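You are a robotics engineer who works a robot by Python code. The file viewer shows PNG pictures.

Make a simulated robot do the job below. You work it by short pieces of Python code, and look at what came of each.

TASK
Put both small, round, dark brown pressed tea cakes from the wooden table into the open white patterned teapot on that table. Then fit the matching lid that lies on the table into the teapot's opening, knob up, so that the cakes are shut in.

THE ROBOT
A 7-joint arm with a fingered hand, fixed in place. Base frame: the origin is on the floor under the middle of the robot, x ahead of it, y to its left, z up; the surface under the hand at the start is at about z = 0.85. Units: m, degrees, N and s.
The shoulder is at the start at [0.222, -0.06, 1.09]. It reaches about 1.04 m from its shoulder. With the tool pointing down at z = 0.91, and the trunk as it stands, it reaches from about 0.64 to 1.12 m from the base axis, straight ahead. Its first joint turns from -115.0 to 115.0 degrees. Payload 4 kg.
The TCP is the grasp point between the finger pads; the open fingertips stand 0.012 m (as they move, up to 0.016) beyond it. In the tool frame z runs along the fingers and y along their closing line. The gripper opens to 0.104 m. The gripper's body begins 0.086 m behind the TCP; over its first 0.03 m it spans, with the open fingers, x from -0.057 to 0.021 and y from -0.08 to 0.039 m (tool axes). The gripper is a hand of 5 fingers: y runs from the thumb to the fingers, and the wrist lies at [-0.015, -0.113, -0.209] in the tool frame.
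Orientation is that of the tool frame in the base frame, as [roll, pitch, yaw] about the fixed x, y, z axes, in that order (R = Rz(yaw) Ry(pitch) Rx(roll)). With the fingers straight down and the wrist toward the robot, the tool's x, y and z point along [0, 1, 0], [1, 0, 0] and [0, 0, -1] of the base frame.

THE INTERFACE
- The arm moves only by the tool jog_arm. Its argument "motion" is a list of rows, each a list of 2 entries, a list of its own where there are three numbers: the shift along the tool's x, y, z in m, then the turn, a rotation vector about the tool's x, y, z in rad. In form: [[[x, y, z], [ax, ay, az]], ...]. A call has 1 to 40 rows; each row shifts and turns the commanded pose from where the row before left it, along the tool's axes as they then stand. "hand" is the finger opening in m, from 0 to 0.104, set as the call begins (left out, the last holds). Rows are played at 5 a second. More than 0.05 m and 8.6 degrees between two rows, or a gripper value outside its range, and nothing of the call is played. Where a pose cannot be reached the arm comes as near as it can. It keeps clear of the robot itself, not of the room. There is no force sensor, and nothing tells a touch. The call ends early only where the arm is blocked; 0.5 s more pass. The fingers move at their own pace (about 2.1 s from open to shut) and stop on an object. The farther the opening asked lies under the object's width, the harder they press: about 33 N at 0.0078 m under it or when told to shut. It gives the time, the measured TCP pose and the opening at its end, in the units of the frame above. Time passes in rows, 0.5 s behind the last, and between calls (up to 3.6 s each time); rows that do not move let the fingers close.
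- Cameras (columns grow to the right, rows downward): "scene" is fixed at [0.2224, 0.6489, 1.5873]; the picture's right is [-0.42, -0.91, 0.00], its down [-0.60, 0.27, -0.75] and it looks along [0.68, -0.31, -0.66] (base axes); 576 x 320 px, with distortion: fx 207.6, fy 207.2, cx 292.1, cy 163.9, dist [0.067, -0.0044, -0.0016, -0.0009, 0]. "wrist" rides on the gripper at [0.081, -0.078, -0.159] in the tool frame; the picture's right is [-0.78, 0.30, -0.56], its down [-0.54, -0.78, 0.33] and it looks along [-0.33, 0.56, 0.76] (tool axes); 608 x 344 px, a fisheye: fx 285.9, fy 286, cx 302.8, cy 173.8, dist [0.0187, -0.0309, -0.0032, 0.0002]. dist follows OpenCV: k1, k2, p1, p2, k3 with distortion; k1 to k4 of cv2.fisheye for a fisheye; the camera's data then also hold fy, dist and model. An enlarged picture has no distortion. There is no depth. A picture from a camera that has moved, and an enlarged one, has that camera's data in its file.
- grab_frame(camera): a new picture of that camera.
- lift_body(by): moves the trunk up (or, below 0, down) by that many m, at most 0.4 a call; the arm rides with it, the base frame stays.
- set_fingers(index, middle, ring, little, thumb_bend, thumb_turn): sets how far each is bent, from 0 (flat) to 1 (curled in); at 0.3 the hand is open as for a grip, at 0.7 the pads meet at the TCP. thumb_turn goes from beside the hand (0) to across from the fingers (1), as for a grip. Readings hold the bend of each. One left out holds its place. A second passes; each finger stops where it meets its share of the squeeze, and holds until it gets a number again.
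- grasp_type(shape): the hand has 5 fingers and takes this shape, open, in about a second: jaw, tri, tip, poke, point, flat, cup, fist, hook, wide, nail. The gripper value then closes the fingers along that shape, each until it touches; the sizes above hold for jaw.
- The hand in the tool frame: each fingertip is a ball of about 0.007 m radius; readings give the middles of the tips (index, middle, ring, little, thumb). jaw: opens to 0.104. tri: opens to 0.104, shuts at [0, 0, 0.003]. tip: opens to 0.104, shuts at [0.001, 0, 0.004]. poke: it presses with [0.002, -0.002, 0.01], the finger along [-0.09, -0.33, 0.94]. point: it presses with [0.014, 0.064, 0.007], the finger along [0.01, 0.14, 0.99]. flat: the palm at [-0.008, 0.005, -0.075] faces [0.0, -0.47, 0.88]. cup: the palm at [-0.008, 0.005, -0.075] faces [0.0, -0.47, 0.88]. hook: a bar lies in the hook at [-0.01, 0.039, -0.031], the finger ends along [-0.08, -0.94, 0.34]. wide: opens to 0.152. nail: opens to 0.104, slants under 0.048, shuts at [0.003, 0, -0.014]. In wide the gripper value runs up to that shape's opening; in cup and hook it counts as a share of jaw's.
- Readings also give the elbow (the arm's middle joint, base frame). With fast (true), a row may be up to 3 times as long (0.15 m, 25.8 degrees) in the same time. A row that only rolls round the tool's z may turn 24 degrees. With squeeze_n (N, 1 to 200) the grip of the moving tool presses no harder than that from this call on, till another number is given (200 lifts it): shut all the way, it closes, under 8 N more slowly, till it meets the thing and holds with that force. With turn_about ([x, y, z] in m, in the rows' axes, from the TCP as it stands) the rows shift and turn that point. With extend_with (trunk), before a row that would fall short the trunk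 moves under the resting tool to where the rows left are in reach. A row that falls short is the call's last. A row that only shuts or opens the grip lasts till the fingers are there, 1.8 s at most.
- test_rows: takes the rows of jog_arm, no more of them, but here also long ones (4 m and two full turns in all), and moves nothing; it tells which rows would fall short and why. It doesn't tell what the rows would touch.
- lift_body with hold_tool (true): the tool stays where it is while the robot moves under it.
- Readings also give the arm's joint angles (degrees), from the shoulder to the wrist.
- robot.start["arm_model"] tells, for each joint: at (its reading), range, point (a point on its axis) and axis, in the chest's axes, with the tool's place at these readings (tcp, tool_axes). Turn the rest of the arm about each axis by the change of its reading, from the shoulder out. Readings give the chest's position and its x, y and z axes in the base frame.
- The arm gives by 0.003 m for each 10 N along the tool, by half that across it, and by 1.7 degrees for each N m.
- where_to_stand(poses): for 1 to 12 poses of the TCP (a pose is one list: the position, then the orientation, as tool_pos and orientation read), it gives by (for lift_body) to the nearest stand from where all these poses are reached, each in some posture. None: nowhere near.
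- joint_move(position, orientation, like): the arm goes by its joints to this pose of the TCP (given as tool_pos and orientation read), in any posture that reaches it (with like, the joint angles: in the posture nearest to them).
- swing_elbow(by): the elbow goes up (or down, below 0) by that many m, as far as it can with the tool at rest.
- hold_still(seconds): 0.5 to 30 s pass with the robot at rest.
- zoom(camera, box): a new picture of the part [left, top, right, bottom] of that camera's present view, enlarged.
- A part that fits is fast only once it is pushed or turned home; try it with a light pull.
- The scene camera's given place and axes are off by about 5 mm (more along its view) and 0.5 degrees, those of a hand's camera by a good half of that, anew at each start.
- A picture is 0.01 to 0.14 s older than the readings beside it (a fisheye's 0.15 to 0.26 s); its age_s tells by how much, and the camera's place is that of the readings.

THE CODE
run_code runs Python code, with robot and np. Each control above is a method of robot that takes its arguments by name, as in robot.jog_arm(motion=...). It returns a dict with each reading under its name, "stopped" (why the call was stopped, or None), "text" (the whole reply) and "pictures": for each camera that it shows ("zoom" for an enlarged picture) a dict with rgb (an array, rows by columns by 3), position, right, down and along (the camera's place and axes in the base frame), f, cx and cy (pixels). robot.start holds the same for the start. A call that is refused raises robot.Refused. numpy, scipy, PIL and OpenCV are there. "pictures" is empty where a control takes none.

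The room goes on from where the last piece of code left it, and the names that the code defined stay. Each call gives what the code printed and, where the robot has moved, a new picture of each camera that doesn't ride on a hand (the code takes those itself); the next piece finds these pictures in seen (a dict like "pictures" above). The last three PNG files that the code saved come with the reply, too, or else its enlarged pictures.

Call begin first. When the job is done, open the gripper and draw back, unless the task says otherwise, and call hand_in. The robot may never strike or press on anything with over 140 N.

Request:
begin()

```text
The code runs in /workdir/runs/start0.
time_s: 0.0
tool_pos: [0.5913, 0.1707, 1.1993]
orientation: [180.0, 0.0, 90.0]
opening: 0.1036
shape: jaw
bend: [0.3, 0.3, 0.3, 0.3, 0.3, 0.97]
fingertips: [[0.0052, 0.0574, 0.0035], [-0.0112, 0.0595, 0.0044], [-0.0283, 0.0589, 0.0001], [-0.0432, 0.0571, -0.0191], [-0.0001, -0.0585, 0.0021]]
joint angles: [-22.4, -9.8, 15.5, 121.7, -30.0, 41.4, 56.5]
elbow: [0.1871, -0.0607, 1.5152]
trunk travel left (down, up): [-0.625, 0.285]
chest position: [0.2233, 0.0012, 1.0884]
chest axes: [[1.0, 0.0004, -0.0007], [-0.0004, 1.0, 0.0], [0.0007, 0.0, 1.0]]
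at 0 s; pictures: scene
```

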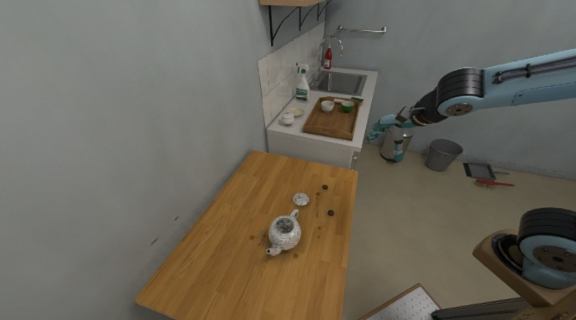

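```python
from PIL import Image
import cv2, json
print({k:(v if k!='pictures' else None) for k,v in robot.start.items()})
r=robot.zoom(camera='scene',box=[250,170,350,270])
z=r['pictures']['zoom']; print({k:(v if k!='rgb' else v.shape) for k,v in z.items()})
Image.fromarray(z['rgb']).save('z0.png')
r=robot.grab_frame(camera='wrist')
w=r['pictures']['wrist']; print({k:(v if k!='rgb' else v.shape) for k,v in w.items()})
Image.fromarray(w['rgb']).save('w0.png')
s=robot.start['pictures']['scene']; print({k:(v if k!='rgb' else v.shape) for k,v in s.items()})
Image.fromarray(s['rgb']).resize((1728,960),Image.LANCZOS).save('s0.png')
```

```text
{'stopped': None, 'text': 'time_s: 0.0\ntool_pos: [0.5913, 0.1707, 1.1993]\norientation: [180.0, 0.0, 90.0]\nopening: 0.1036\nshape: jaw\nbend: [0.3, 0.3, 0.3, 0.3, 0.3, 0.97]\nfingertips: [[0.0052, 0.0574, 0.0035], [-0.0112, 0.0595, 0.0044], [-0.0283, 0.0589, 0.0001], [-0.0432, 0.0571, -0.0191], [-0.0001, -0.0585, 0.0021]]\njoint angles: [-22.4, -9.8, 15.5, 121.7, -30.0, 41.4, 56.5]\nelbow: [0.1871, -0.0607, 1.5152]\ntrunk travel left (down, up): [-0.625, 0.285]\nchest position: [0.2233, 0.0012, 1.0884]\nchest axes: [[1.0, 0.0004, -0.0007], [-0.0004, 1.0, 0.0], [0.0007, 0.0, 1.0]]', 'time_s': 0.0, 'tool_pos': [0.5913, 0.1707, 1.1993], 'orientation': [180.0, 0.0, 90.0], 'opening': 0.1036, 'shape': 'jaw', 'bend': [0.3, 0.3, 0.3, 0.3, 0.3, 0.97], 'fingertips': [[0.0052, 0.0574, 0.0035], [-0.0112, 0.0595, 0.0044], [-0.0283, 0.0589, 0.0001], [-0.0432, 0.0571, -0.0191], [-0.0001, -0.0585, 0.0021]], 'joint angles': [-22.4, -9.8, 15.5, 121.7, -30.0, 41.4, 56.5], 'elbow': [0.1871, -0.0607, 1.5152], 'trunk travel left (down, up)': [-0.625, 0.285], 'chest position': [0.2233, 0.0012, 1.0884], 'chest axes': [[1.0, 0.0004, -0.0007], [-0.0004, 1.0, 0.0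], [0.0007, 0.0, 1.0]], 'pictures': None, 'arm_model': {'at': [-22.45, -9.78, 15.49, 121.75, -30.04, 41.42, 56.54], 'range': [[-112.0, 112.0], [-18.0, 155.0], [-147.0, 147.0], [2.0, 147.0], [-164.0, 164.0], [-115.0, 115.0], [-172.0, 172.0]], 'point': [[-0.0006, -0.06, -0.0995], [-0.0007, -0.06, 0.0005], [-0.0208, -0.0683, 0.1258], [-0.0365, -0.0631, 0.4249], [0.0638, 0.014, 0.4163], [0.2537, 0.1552, 0.3195], [0.2958, 0.1552, 0.2636]], 'axis': [[0.0007, 0.0, -1.0], [-0.3818, 0.9242, -0.0002], [-0.1577, -0.0649, 0.9854], [-0.6111, 0.7902, -0.0458], [0.7426, 0.5524, -0.3788], [-0.6662, 0.5512, -0.5024], [0.6023, 0.0004, -0.7983]], 'slides': [False, False, False, False, False, False, False], 'tcp': [0.3673, 0.1703, 0.1103], 'tool_axes': [[-0.0005, 1.0, 0.0002], [1.0, 0.0005, 0.0006], [0.0006, 0.0002, -1.0]]}}
{'position': array([0.2224, 0.6489, 1.5873]), 'right': array([-0.417 , -0.9089,  0.    ]), 'down': array([-0.5983,  0.2745, -0.7528]), 'along': array([ 0.6842, -0.3139, -0.6583]), 'f': 673.1, 'cx': 262.5, 'cy': -19.9, 'age_s': 0.051, 'rgb': (320, 576, 3)}
{'position': array([0.5116, 0.2508, 1.3576]), 'right': array([ 0.2977, -0.7756,  0.5566]), 'down': array([-0.777 , -0.5355, -0.3308]), 'along': array([ 0.5547, -0.334 , -0.7621]), 'f': 285.9, 'cx': 302.8, 'cy': 173.8, 'fy': 286.0, 'dist': array([ 0.0187, -0.0309, -0.0032,  0.0002]), 'model': 'fisheye', 'age_s': 0.207, 'rgb': (344, 608, 3)}
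{'position': array([0.2224, 0.6489, 1.5873]), 'right': array([-0.417 , -0.9089,  0.    ]), 'down': array([-0.5983,  0.2745, -0.7528]), 'along': array([ 0.6842, -0.3139, -0.6583]), 'f': 207.6, 'cx': 292.1, 'cy': 163.9, 'fy': 207.2, 'dist': array([ 0.067 , -0.0044, -0.0016, -0.0009,  0.    ]), 'model': 'radial', 'age_s': 0.051, 'rgb': (320, 576, 3)}
at 0 s; pictures: z0.png, w0.png, s0.png
```

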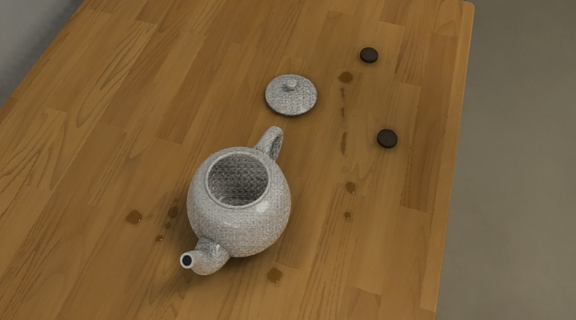

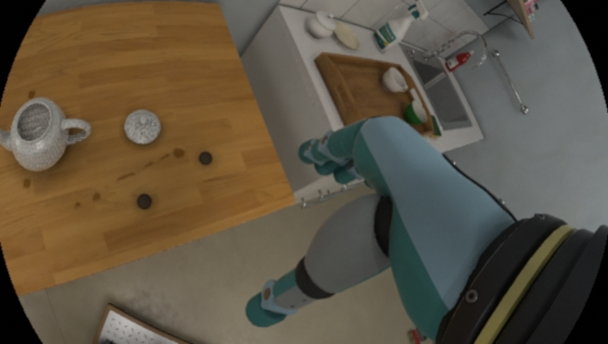

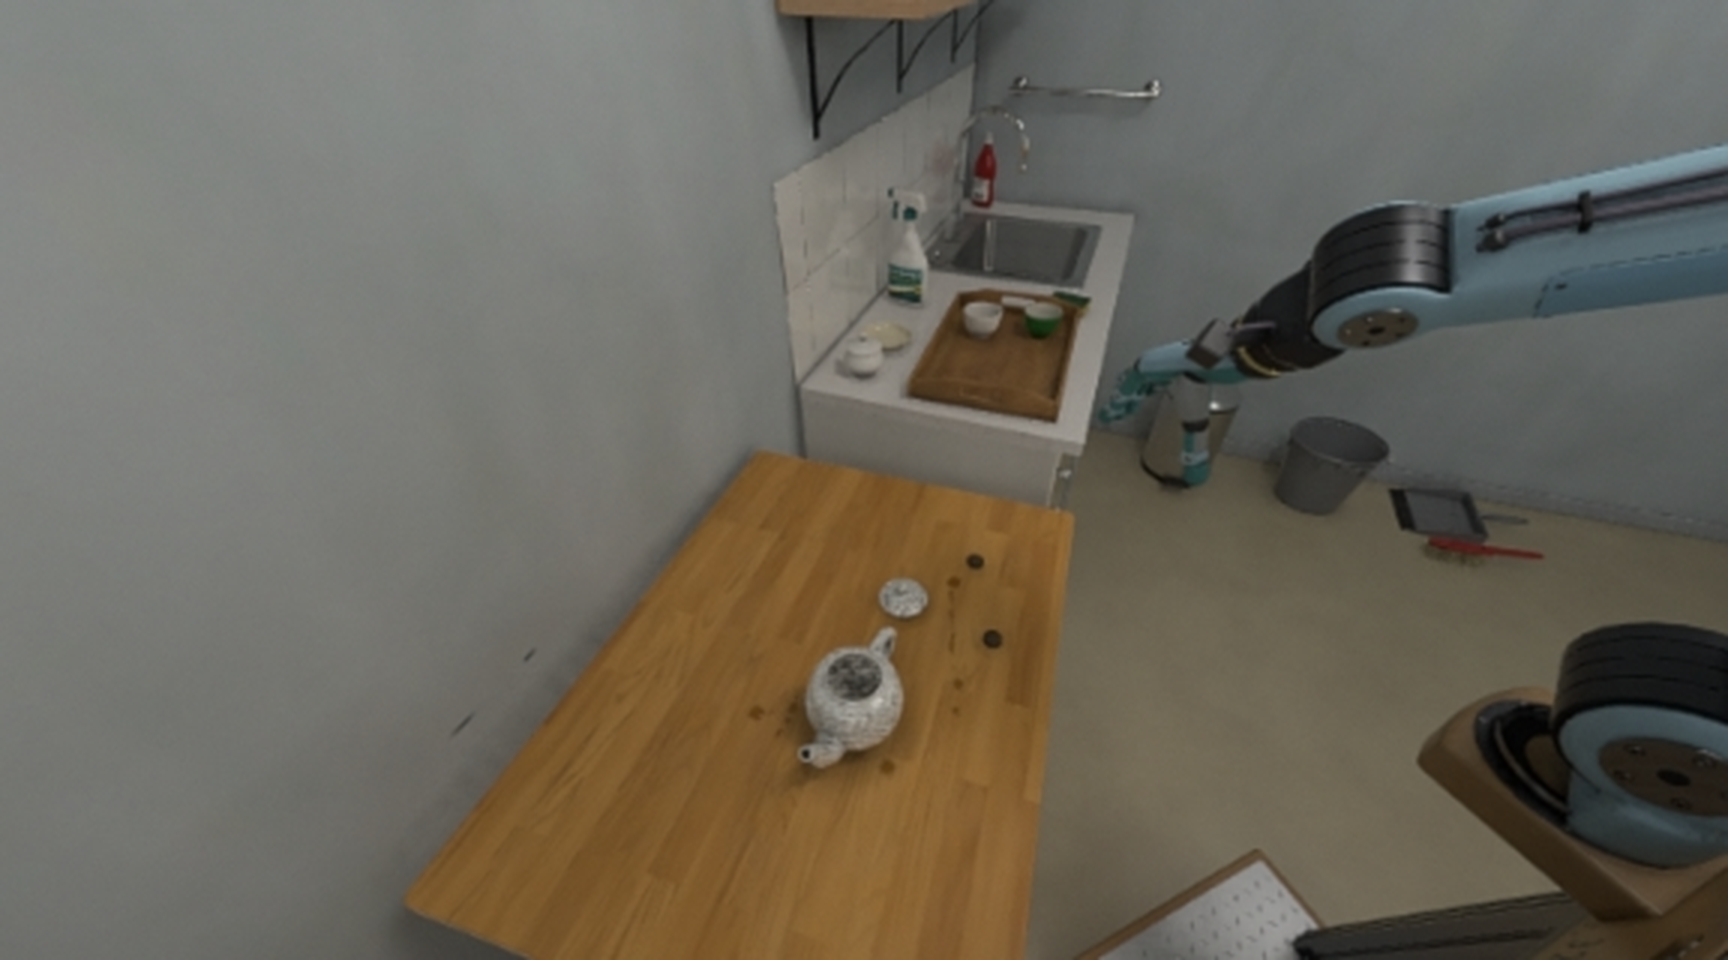

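```python
from scipy.spatial.transform import Rotation as Rot
def ray(p,u,v):
    m=p.get('model')
    fx=p['f']; fy=p.get('fy',fx)
    K=np.array([[fx,0,p['cx']],[0,fy,p['cy']],[0,0,1.]])
    pt=np.array([[[u,v]]],float)
    if m=='fisheye': x,y=cv2.fisheye.undistortPoints(pt,K,np.array(p['dist'],float))[0,0]
    elif m=='radial': x,y=cv2.undistortPoints(pt,K,np.array(p['dist'],float))[0,0]
    else: x,y=(u-p['cx'])/fx,(v-p['cy'])/fy
    d=x*np.array(p['right'])+y*np.array(p['down'])+np.array(p['along'])
    return np.array(p['position']),d/np.linalg.norm(d)
def proj(p,P):
    P=np.atleast_2d(P)-np.array(p['position'])
    C=np.stack([P@p['right'],P@p['down'],P@p['along']],1)
    m=p.get('model'); fx=p['f']; fy=p.get('fy',fx)
    K=np.array([[fx,0,p['cx']],[0,fy,p['cy']],[0,0,1.]])
    if m=='fisheye': return cv2.fisheye.projectPoints(C[None],np.zeros(3),np.zeros(3),K,np.array(p['dist'],float))[0][0]
    d=np.array(p['dist'],float) if m=='radial' else np.zeros(5)
    return cv2.projectPoints(C,np.zeros(3),np.zeros(3),K,d)[0][:,0]
def onz(p,u,v,z):
    o,d=ray(p,u,v); return o+d*(z-o[2])/d[2]
def tri(*obs):
    A=np.zeros((3,3));b=np.zeros(3);rs=[]
    for p,u,v in obs:
        o,d=ray(p,u,v);M=np.eye(3)-np.outer(d,d);A+=M;b+=M@o;rs.append((o,M))
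    X=np.linalg.solve(A,b)
    return X.round(4),[round(float(np.linalg.norm(M@(X-o))),4) for o,M in rs]
z0,w0=z,w
print('cakeA',tri((z0,387,138),(w0,144.5,201.5)))
print('cakeB',tri((z0,369,55),(w0,205.5,158)))
print('lid',tri((z0,291,95),(w0,142.5,127)))
print('pot',tri((z0,238,179),(w0,33,121)))
print('corner',tri((z0,473,2),(w0,296,203)))
def zoom(cam,box,name,scale=1):
    p=robot.zoom(camera=cam,box=[float(b) for b in box])['pictures']['zoom']
    im=Image.fromarray(p['rgb'])
    if scale!=1: im=im.resize((int(im.width*scale),int(im.height*scale)),Image.LANCZOS)
    im.save(name); return p
zl=zoom('scene',[285,180,345,222],'a.png',2)
zp=zoom('scene',[255,205,315,258],'b.png',2)
zw=zoom('wrist',[110,100,230,220],'c.png',2)
```

```text
cakeA (array([0.6325, 0.287 , 0.861 ]), [0.0041, 0.0041])
cakeB (array([0.7646, 0.2341, 0.8659]), [0.0051, 0.0051])
lid (array([0.746 , 0.3686, 0.8643]), [0.0042, 0.0042])
pot (array([0.6027, 0.506 , 0.9531]), [0.0037, 0.0037])
corner (array([0.7955, 0.0221, 0.8602]), [0.0037, 0.0037])
at 0 s; pictures: a.png, b.png, c.png
```

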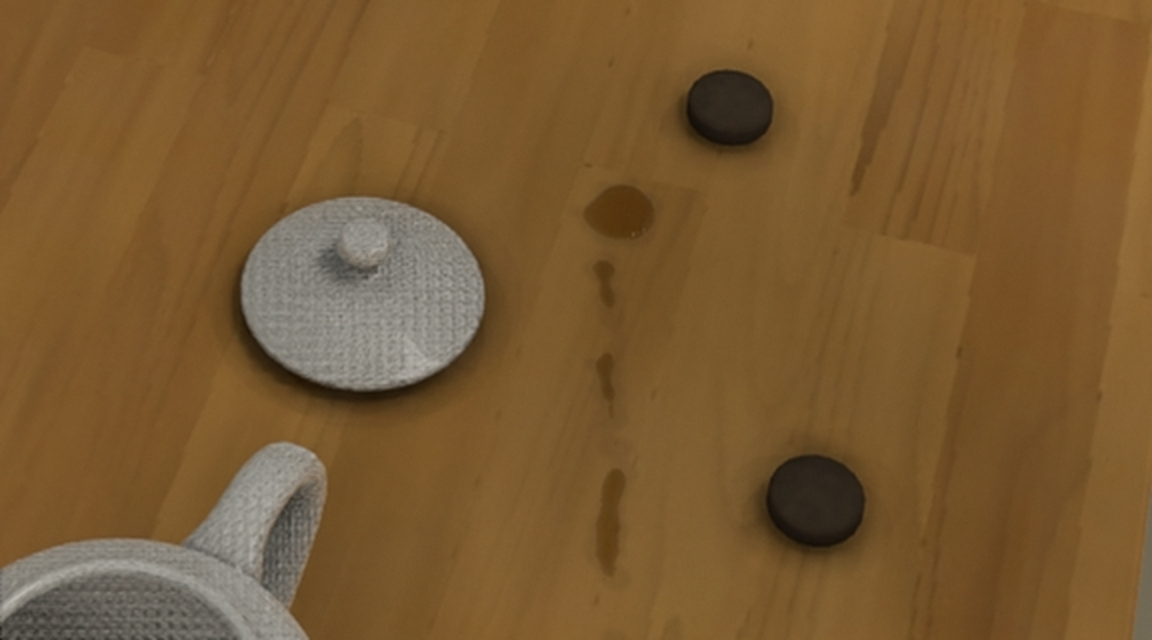

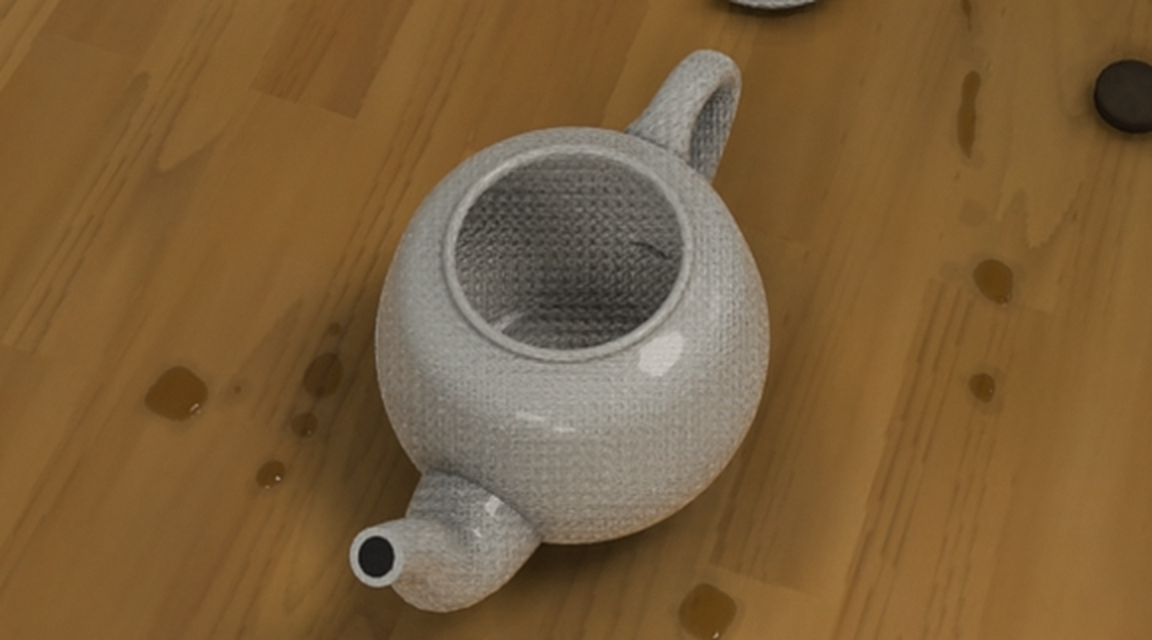

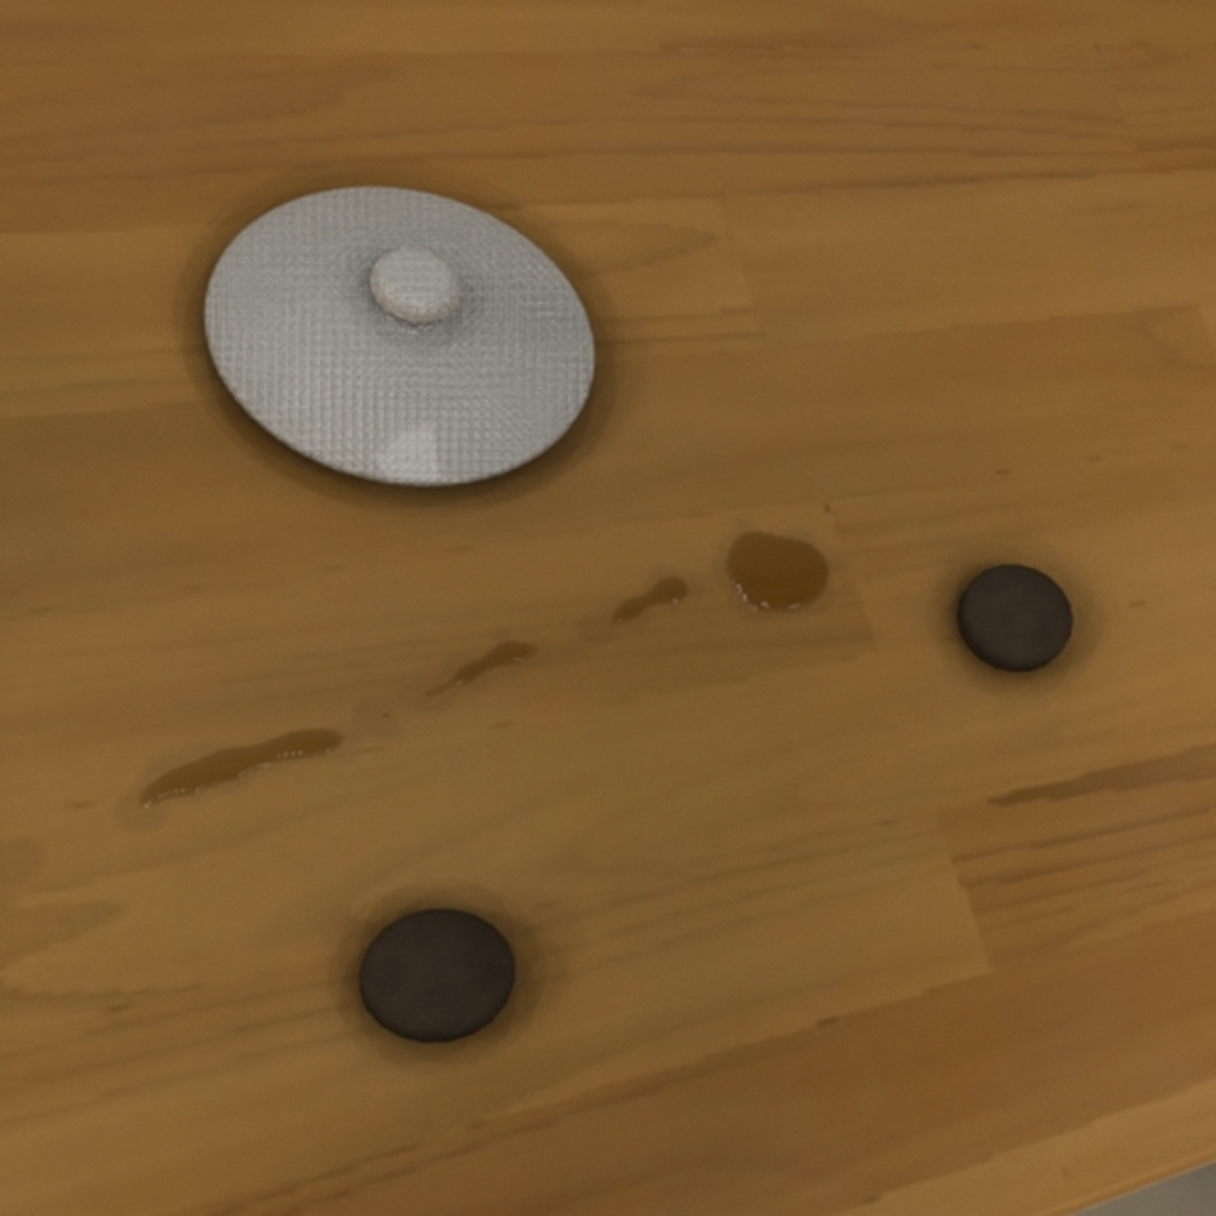

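```python
S={'r':robot.start}
def upd(r):
    if 'tool_pos' in r: S['r']=r
    return r
def cur():
    r=S['r']; return np.array(r['tool_pos']),Rot.from_euler('xyz',r['orientation'],degrees=True)
def Rd(yaw,roll=180,pitch=0): return Rot.from_euler('xyz',[roll,pitch,yaw],degrees=True)
def rows_to(p0,R0,p1,R1,step=0.03,astep=6):
    p1=np.array(p1,float); rv=(R0.inv()*R1).as_rotvec()
    n=max(1,int(np.ceil(max(np.linalg.norm(p1-p0)/step,np.degrees(np.linalg.norm(rv))/astep))))
    rows=[];R=R0
    for i in range(n):
        rows.append([R.inv().apply((p1-p0)/n).tolist(),(rv/n).tolist()]); R=R*Rot.from_rotvec(rv/n)
    return rows
def st(r=None):
    r=r or S['r']; print('t',r['time_s'],'pos',r['tool_pos'],'ori',r['orientation'],'open',r['opening'],'stop',r['stopped'],'q',r['joint angles'])
def go(p,R=None,step=0.03,astep=6,show=True,**kw):
    p0,R0=cur(); R=R0 if R is None else R
    rows=rows_to(p0,R0,p,R,step,astep)
    while rows:
        r=upd(robot.jog_arm(motion=rows[:40],**kw)); rows=rows[40:]
        if r['stopped']: print(r['text']); break
    if show: st(r)
    return r
def test(way):
    p0,R0=cur(); rows=[]
    for p,R in way:
        rows+=rows_to(p0,R0,p,R,1,170); p0,R0=np.array(p,float),R
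    print(robot.test_rows(motion=rows)['text'])
for n,(u,v) in dict(a=(253,151),b=(358,171),c=(136,302),d=(342,319)).items(): print(n,onz(s,u,v,0.85).round(3))
test([([0.66,0.27,1.10],Rd(110)),([0.70,0.33,1.02],Rd(130)),([0.6325,0.287,0.86],Rd(130)),([0.603,0.506,1.05],Rd(140)),([0.603,0.506,0.95],Rd(140)),([0.7646,0.234,0.86],Rd(120)),([0.746,0.369,0.88],Rd(130))])
```

```text
a [1.186 0.456 0.85 ]
b [0.796 0.011 0.85 ]
c [0.614 0.978 0.85 ]
d [0.317 0.449 0.85 ]
every row is in reach
fingertips at the last pose, as now bent (base frame): [[0.785, 0.411, 0.877], [0.797, 0.398, 0.876], [0.808, 0.385, 0.88], [0.816, 0.372, 0.899], [0.699, 0.331, 0.878]]
at 0 s; pictures: scene
```

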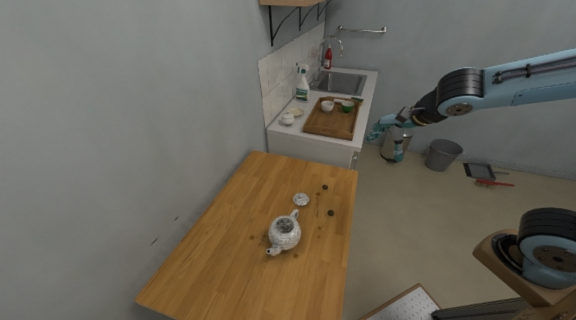

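```python
V=[]
def wz(P,half=50,name=None,scale=1,keep=True):
    w=robot.grab_frame(camera='wrist')['pictures']['wrist']
    u,v=proj(w,P)[0]
    l=np.clip(u-half,0,608-2*half);t=np.clip(v-half,0,344-2*half)
    p=robot.zoom(camera='wrist',box=[float(l),float(t),float(l+2*half),float(t+2*half)])['pictures']['zoom']
    p['tool']=cur(); p['full']=w
    if name:
        im=Image.fromarray(p['rgb']); im=im.resize((int(im.width*scale),int(im.height*scale)),Image.LANCZOS); im.save(name)
    if keep: V.append(p)
    return p
cA=np.array([0.6325,0.287,0.858]);cB=np.array([0.7646,0.234,0.858]);lid=np.array([0.746,0.3686,0.864]);pot=np.array([0.603,0.506,0.95])
mid=np.array([0.71,0.30,0.85])
wz(mid,90)
go([0.66,0.27,1.10],Rd(110))
robot.hold_still(seconds=0.5)
p=wz(mid,110,'a.png')
Image.fromarray(p['full']['rgb']).save('b.png')
print({k:(v if k not in('rgb','full') else 0) for k,v in p.items()})
```

```text
t 2.5 pos [0.6582, 0.2715, 1.1013] ori [-179.9, -0.3, 110.1] open 0.1036 stop None q [-23.8, 9.7, 17.5, 117.0, -39.8, 23.1, 52.9]
{'position': array([0.5574, 0.3195, 1.2617]), 'right': array([ 0.5471, -0.6292,  0.552 ]), 'down': array([-0.546 , -0.7682, -0.3344]), 'along': array([ 0.6345, -0.1185, -0.7638]), 'f': 580.9, 'cx': 556.9, 'cy': 162.9, 'age_s': 0.206, 'rgb': 0, 'tool': (array([0.6582, 0.2715, 1.1013]), Rotation.from_matrix(array([[-0.34365498,  0.93908968, -0.00343841],
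                            [ 0.93908138,  0.34366775,  0.00431726],
                            [ 0.00523596, -0.0017453 , -0.99998477]]))), 'full': 0}
at 3 s; pictures: scene, a.png, b.png
```

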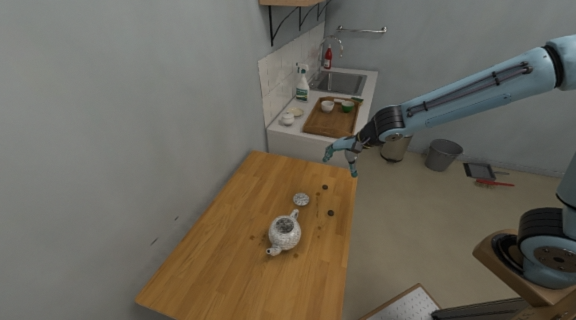

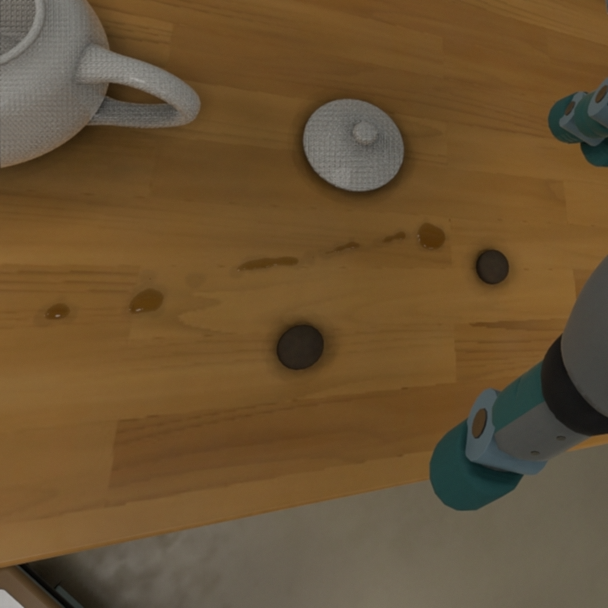

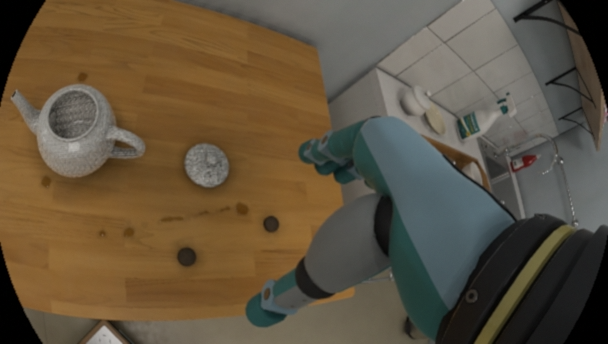

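```python
poses=[([0.70,0.20,1.02],Rd(110)),([0.78,0.24,1.02],Rd(140)),([0.72,0.22,1.04],Rd(170)),([0.74,0.33,1.06],Rd(90))]
test(poses)
ims=[]
for P,R in poses:
    go(P,R); upd(robot.hold_still(seconds=0.5)); st()
    p=wz(mid,120); ims.append(p['rgb'])
Image.fromarray(np.vstack([np.hstack(ims[:2]),np.hstack(ims[2:])])).save('a.png')
```

```text
every row is in reach
fingertips at the last pose, as now bent (base frame): [[0.798, 0.334, 1.057], [0.799, 0.317, 1.056], [0.799, 0.3, 1.06], [0.797, 0.285, 1.079], [0.681, 0.328, 1.057]]
t 4.3 pos [0.6986, 0.199, 1.0203] ori [179.9, 0.2, 110.1] open 0.1036 stop None q [-26.3, 15.3, 2.8, 123.9, -56.8, 7.2, 63.2]
t 4.8 pos [0.6987, 0.1989, 1.0204] ori [179.9, 0.2, 110.1] open 0.1036 stop None q [-26.5, 15.3, 2.7, 123.9, -56.8, 7.3, 63.3]
t 6.5 pos [0.7819, 0.2378, 1.0188] ori [-179.8, 0.1, 140.0] open 0.1037 stop None q [17.1, 38.6, 54.9, 104.4, -43.6, 20.5, 8.6]
t 7.0 pos [0.7824, 0.2381, 1.0188] ori [-179.8, 0.0, 140.0] open 0.1037 stop None q [17.1, 38.7, 54.9, 104.3, -43.6, 20.6, 8.5]
t 9.4 pos [0.7198, 0.2223, 1.041] ori [179.8, 0.0, 169.9] open 0.1037 stop None q [32.6, 52.6, 80.3, 106.8, -40.6, 36.9, -23.7]
t 9.9 pos [0.7197, 0.2225, 1.0411] ori [179.7, 0.0, 170.0] open 0.1037 stop None q [32.6, 52.6, 80.3, 106.8, -40.6, 36.8, -23.7]
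t 13.8 pos [0.7395, 0.3285, 1.0594] ori [-179.9, 0.0, 89.7] open 0.1037 stop None q [-31.1, 26.3, 15.5, 99.9, -55.2, 39.3, 83.3]
t 14.3 pos [0.7396, 0.3282, 1.0594] ori [-179.9, 0.0, 89.8] open 0.1037 stop None q [-31.1, 26.3, 15.5, 99.9, -55.2, 39.3, 83.3]
at 14 s; pictures: scene, a.png
```

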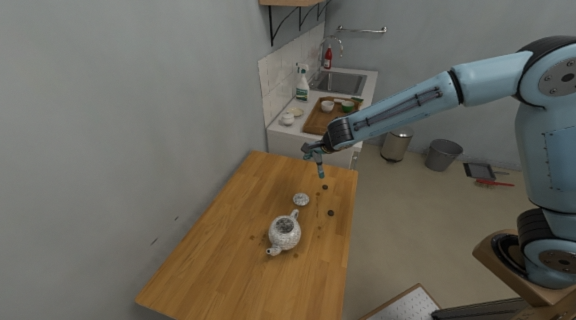

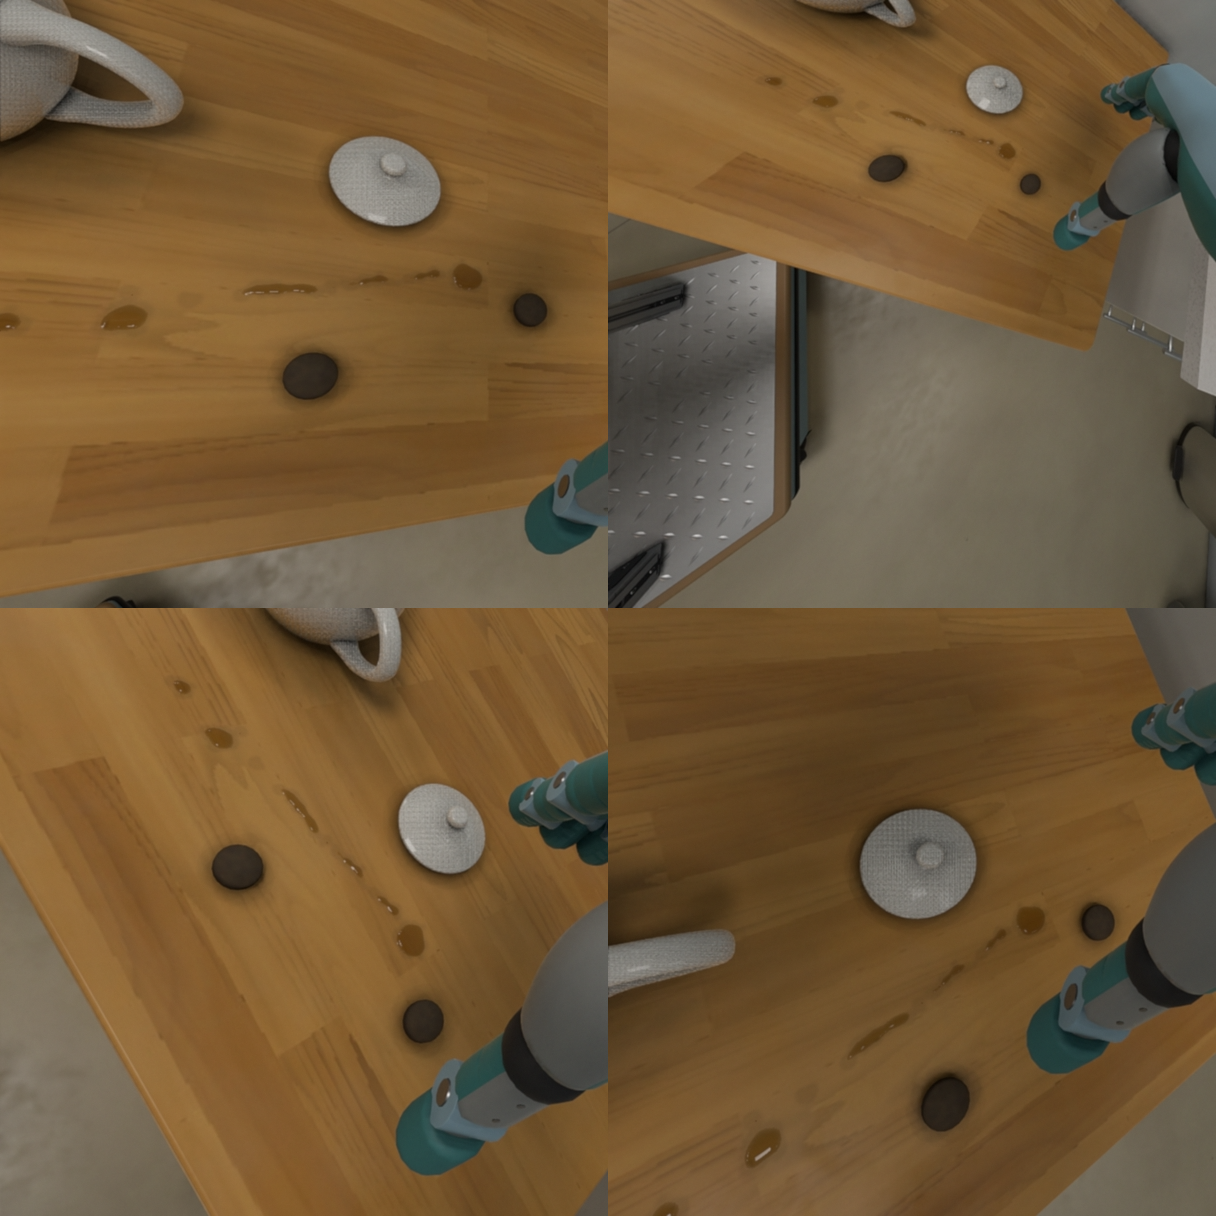

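```python
X0,Y0,RES,NX,NY=0.52,0.12,0.0005,720,760
def ortho(p,z=0.85,x0=X0,y0=Y0,res=RES,nx=NX,ny=NY):
    xs=x0+np.arange(nx)*res; ys=y0+np.arange(ny)*res
    G=np.stack(np.meshgrid(xs,ys),-1).reshape(-1,2); G=np.c_[G,np.full(len(G),z)]
    P=G-p['position']; C=np.stack([P@p['right'],P@p['down'],P@p['along']],1)
    u=p['f']*C[:,0]/C[:,2]+p['cx']; v=p.get('fy',p['f'])*C[:,1]/C[:,2]+p['cy']
    u[C[:,2]<=0]=-10
    return cv2.remap(p['rgb'],u.reshape(ny,nx).astype('f4'),v.reshape(ny,nx).astype('f4'),cv2.INTER_CUBIC)
O=[ortho(p) for p in V]+[ortho(zl),ortho(z0)]
Image.fromarray(np.vstack([np.hstack(O[:4]),np.hstack(O[4:])])).resize((1800,950)).save('a.png')
```

```text
at 14 s; pictures: a.png
```

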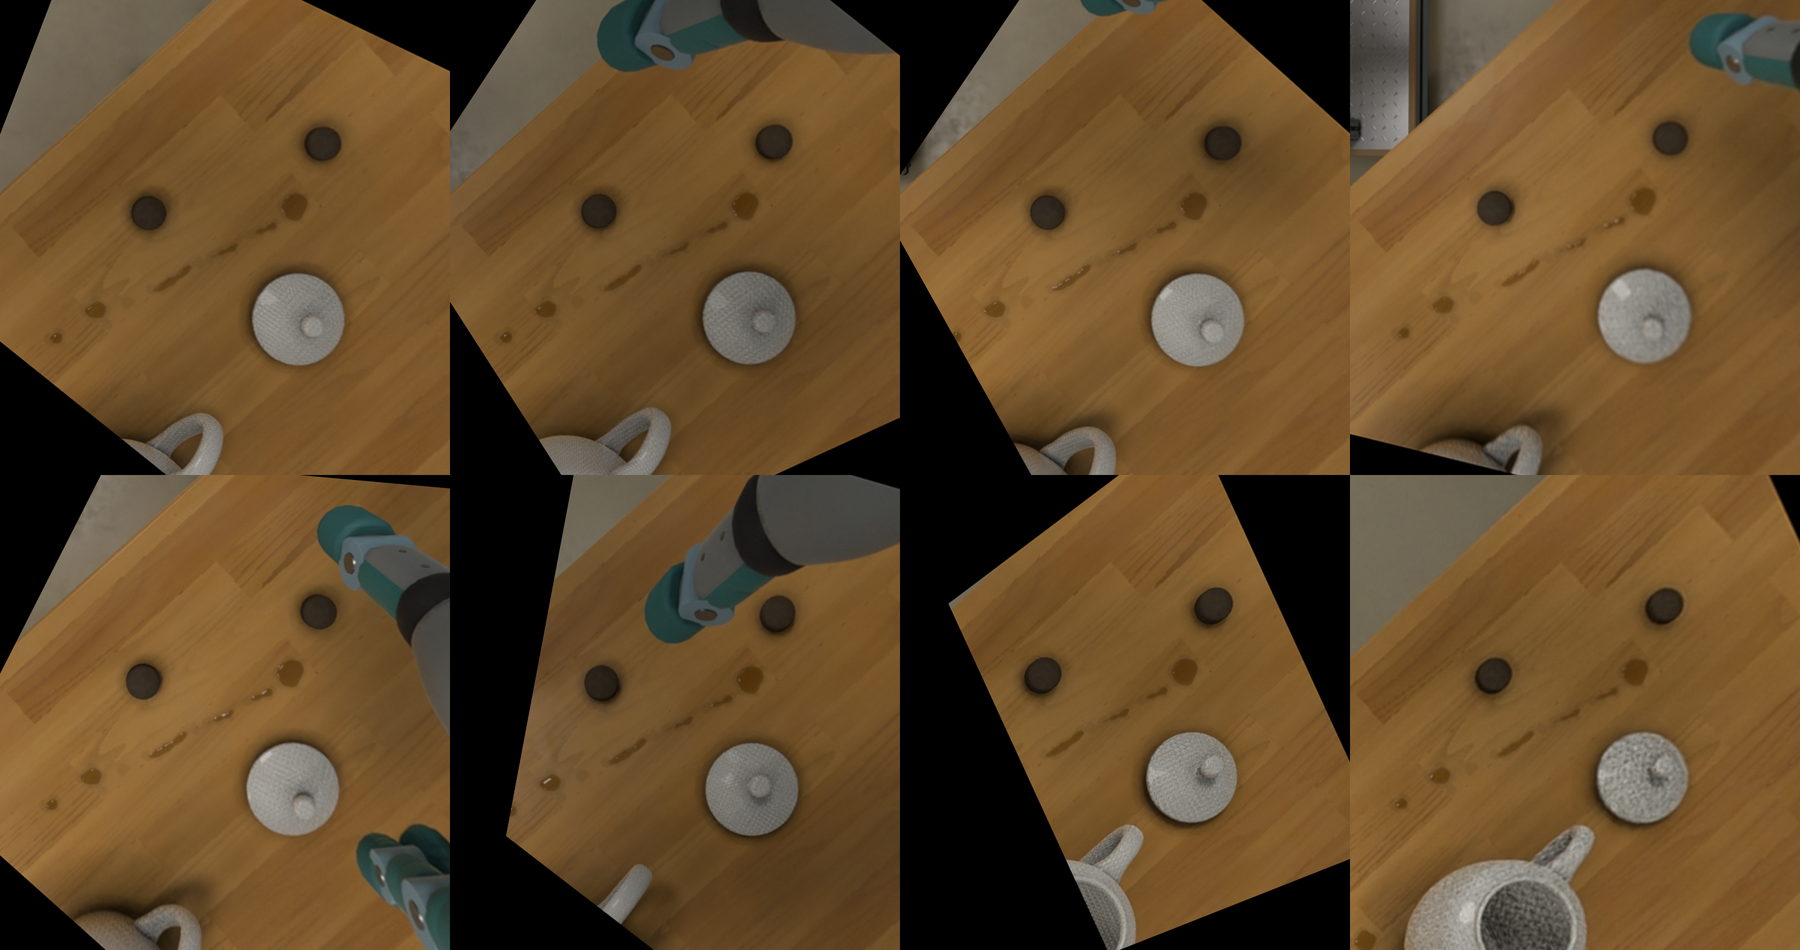

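```python
from scipy.optimize import least_squares
def feat(o):
    g=np.log(o.astype('f4').mean(2)+5); return cv2.GaussianBlur(g,(0,0),1.2)-cv2.GaussianBlur(g,(0,0),8)
def woodmask(o):
    f=o.astype('f4'); m=((f[...,0]>1.7*f[...,2])&(f[...,0]>70)).astype('u1')
    m=cv2.morphologyEx(m,cv2.MORPH_CLOSE,np.ones((7,7),'u1'))
    return cv2.erode(m,np.ones((13,13),'u1'))
def match(oref,o,pts,h=28,sr=28):
    Fr,F=feat(oref),feat(o); M=woodmask(o); out={}
    for i,(x,y) in enumerate(pts):
        if min(x,y)<h+sr or x>=NX-h-sr or y>=NY-h-sr: continue
        res=cv2.matchTemplate(F[y-h-sr:y+h+sr+1,x-h-sr:x+h+sr+1],Fr[y-h:y+h+1,x-h:x+h+1],cv2.TM_CCOEFF_NORMED)
        _,mx,_,(a,b)=cv2.minMaxLoc(res)
        if mx<0.75 or a in(0,2*sr) or b in(0,2*sr): continue
        xx,yy=x+a-sr,y+b-sr
        if M[yy-h:yy+h+1,xx-h:xx+h+1].min()==0: continue
        n=res[b-1:b+2,a-1:a+2]; g=np.array([n[1,2]-n[1,0],n[2,1]-n[0,1]])/2
        H=np.array([[n[1,2]+n[1,0]-2*n[1,1],(n[2,2]+n[0,0]-n[0,2]-n[2,0])/4],[0,n[2,1]+n[0,1]-2*n[1,1]]]);H[1,0]=H[0,1]
        if np.linalg.eigvalsh(-H)[0]<0.006: continue
        d=-np.linalg.solve(H,g)
        if np.abs(d).max()>1.5: continue
        out[i]=(X0+(xx+d[0])*RES,Y0+(yy+d[1])*RES)
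    return out
oref=O[1]; Mr=woodmask(oref)
pts=[(x,y) for x in range(60,660,20) for y in range(60,700,20) if Mr[y-28:y+29,x-28:x+29].min()>0]
Ms=[match(oref,o,pts) for o in O]
print([len(m) for m in Ms])
for m in Ms:
    d=np.array([np.array(m[i])-[X0+pts[i][0]*RES,Y0+pts[i][1]*RES] for i in m]); print((np.median(d,0)*1000).round(1),(d.std(0)*1000).round(1))
def corr(p,x,kind):
    # returns camera dict corrected
    Rc=np.stack([p['right'],p['down'],p['along']],1)
    q=dict(p); R2=Rc@Rot.from_rotvec(x[3:6]).as_matrix()
    q['position']=p['position']+Rc@x[:3]; q['right'],q['down'],q['along']=R2.T
    return q
cams=V+[zl,z0]
obs=[]
for c,m in zip(cams,Ms):
    ids=list(m); P=np.array([[*m[i],0.85] for i in ids])-c['position']
    obs.append((ids,P@np.stack([c['right'],c['down'],c['along']],1)))
def resid(x,ret=False):
    zt=x[12]; acc={}
    for k,(c,(ids,C)) in enumerate(zip(cams,obs)):
        if k<len(V): q=corr(c,x[:6]+x[13+6*k:19+6*k],0)
        else: q=corr(c,x[6:12],1)
        D=C@np.stack([q['right'],q['down'],q['along']],0)
        G=q['position']+D*((zt-q['position'][2])/D[:,2])[:,None]
        for i,g in zip(ids,G): acc.setdefault(i,[]).append(g[:2])
    r=np.concatenate([(np.array(a)-np.mean(a,0)).ravel() for a in acc.values() if len(a)>1])
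    if ret: return r
    return np.r_[r/0.0006,x[:3]/0.003,x[3:6]/0.005,x[6:9]/0.006,x[9:12]/0.009,(x[13:].reshape(-1,6)/[.0007,.0007,.0007,.002,.002,.002]).ravel()]
x0=np.zeros(13+6*len(V));x0[12]=0.85
sol=least_squares(resid,x0,loss='soft_l1',x_scale=0.001)
x=sol.x; print(x[:6].round(4),x[6:12].round(4),x[12]); print(x[13:].reshape(-1,6).round(4)); print(resid(x,True).std(),np.median(np.abs(resid(x,True))))
print(np.sqrt(np.diag(np.linalg.inv(sol.jac.T@sol.jac)))[:13].round(4))
```

```text
[425, 512, 393, 352, 386, 250, 245, 368]
[-0.5  0.5] [0.6 0.5]
[-0.  0.] [0. 0.]
[-0.9 -0.1] [1.  0.9]
[-1.9 -3.7] [0.3 0.3]
[-3.7 -6.3] [0.5 0.4]
[ 3.8 -1. ] [0.8 0.7]
[-7.9 -7.3] [1.3 1.3]
[-7. -7.] [1.6 1.1]
[ 0.0037  0.0005  0.0025 -0.0035  0.0073  0.0042] [ 0.0011 -0.0057  0.0031  0.0048 -0.0064  0.0004] 0.8557211323998986
[[-0.0005 -0.0012  0.0019  0.0021 -0.0014  0.0008]
 [-0.0001  0.0005  0.0015 -0.0006  0.0006 -0.0006]
 [ 0.0014 -0.     -0.001   0.0001  0.0002  0.0011]
 [-0.0007 -0.0003 -0.0011  0.      0.0005 -0.0005]
 [ 0.0007 -0.0001  0.0002 -0.0001  0.0014  0.0004]
 [-0.0001  0.0015 -0.0002 -0.002  -0.0007 -0.0006]]
0.0004142961402176233 8.706295880567261e-05
[0.0026 0.0016 0.0031 0.0025 0.0018 0.0032 0.003  0.0034 0.0043 0.0009
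 0.0031 0.0027 0.0048]
at 14 s; pictures: none, as the robot has not moved
```

```python
CAMP=np.array([0.081,-0.078,-0.159]); CAMA=np.array([-0.33,0.56,0.76])
def look(P,R,dist,dirt=np.array([-0.05,0.45,0.89])):
    d=R.apply(dirt/np.linalg.norm(dirt)); return np.array(P)-d*dist-R.apply(CAMP)
def tilt(yaw,ax=0,ay=0): return Rd(yaw)*Rot.from_rotvec(np.radians([ax,ay,0]))
cand=[(mid,tilt(125,25,0),0.38),(mid,tilt(125,-30,0),0.36),(mid,tilt(125,0,-25),0.38),(mid,tilt(125,0,25),0.38),(pot,tilt(135,20,0),0.33),(pot,tilt(150,-10,0),0.33)]
poses=[(look(P,R,d),R) for P,R,d in cand]
for P,R in poses: print(P.round(3),R.apply([-0.015,-0.113,-0.209]).round(3)+P.round(3),(P+R.apply(CAMP)).round(3))
test(poses)
```

```text
[0.739 0.244 1.052] [0.736 0.224 1.289] [0.689 0.309 1.229]
[0.62  0.16  0.948] [0.463 0.032 1.072] [0.453 0.142 1.047]
[0.622 0.263 1.039] [0.487 0.259 1.235] [0.478 0.333 1.149]
[0.709 0.138 0.987] [ 0.675 -0.01   1.17 ] [0.642 0.099 1.165]
[0.634 0.446 1.101] [0.62  0.411 1.336] [0.564 0.49  1.277]
[0.612 0.393 1.071] [0.551 0.258 1.257] [0.49  0.343 1.214]
would fall short: row 2, 3 (row 2: joint 4 at its end (1 is at the shoulder); short by 0.034 m and 10.0 degrees; another posture of the arm reaches the last pose; with extend_with the robot looks for a place from which the rows are in reach)
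fingertips at the last pose, as now bent (base frame): [[0.636, 0.446, 1.076], [0.651, 0.438, 1.075], [0.665, 0.429, 1.079], [0.676, 0.417, 1.098], [0.583, 0.343, 1.057]]
at 14 s; pictures: scene
```

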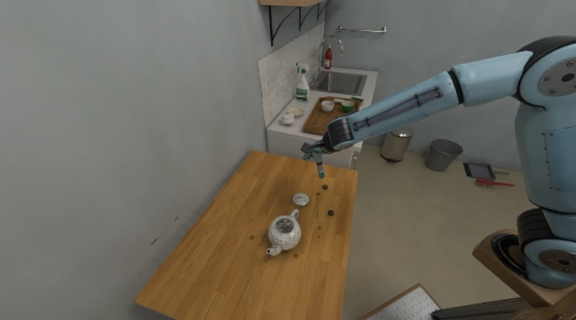

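```python
poses[1]=(np.array([0.70,0.21,0.95]),tilt(125,-25,0))
test(poses)
ims=[]
for (P,R) in poses[:4]:
    go(P,R); upd(robot.hold_still(seconds=0.5))
    p=wz(mid,120); ims.append(p['rgb'])
    if len(ims)==2:
        L1=wz(lid,40,'b.png',1.5,keep=False); B1=wz(cB,30,'c.png',keep=False)
Image.fromarray(np.vstack([np.hstack(ims[:2]),np.hstack(ims[2:])])).save('a.png')
```

```text
every row is in reach
fingertips at the last pose, as now bent (base frame): [[0.636, 0.446, 1.076], [0.651, 0.438, 1.075], [0.665, 0.429, 1.079], [0.676, 0.417, 1.098], [0.583, 0.343, 1.057]]
t 16.4 pos [0.739, 0.2442, 1.0519] ori [-154.9, 0.3, 125.1] open 0.1037 stop None q [-1.8, 33.9, 39.9, 91.0, -27.2, 52.2, 14.3]
t 19.3 pos [0.7012, 0.2095, 0.9501] ori [154.9, 0.1, 125.0] open 0.1037 stop None q [-39.5, 28.5, -17.5, 138.6, -17.5, -50.5, 13.5]
t 22.7 pos [0.6211, 0.2641, 1.0396] ori [179.7, 25.1, 125.0] open 0.1037 stop None q [-59.0, 13.5, -9.6, 125.8, 103.2, -27.6, -106.5]
t 26.8 pos [0.7092, 0.137, 0.9842] ori [-179.9, -25.3, 124.9] open 0.1037 stop None q [47.5, 52.0, 74.1, 121.6, 127.9, -16.1, -153.8]
at 27 s; pictures: scene, b.png, c.png, a.png
```

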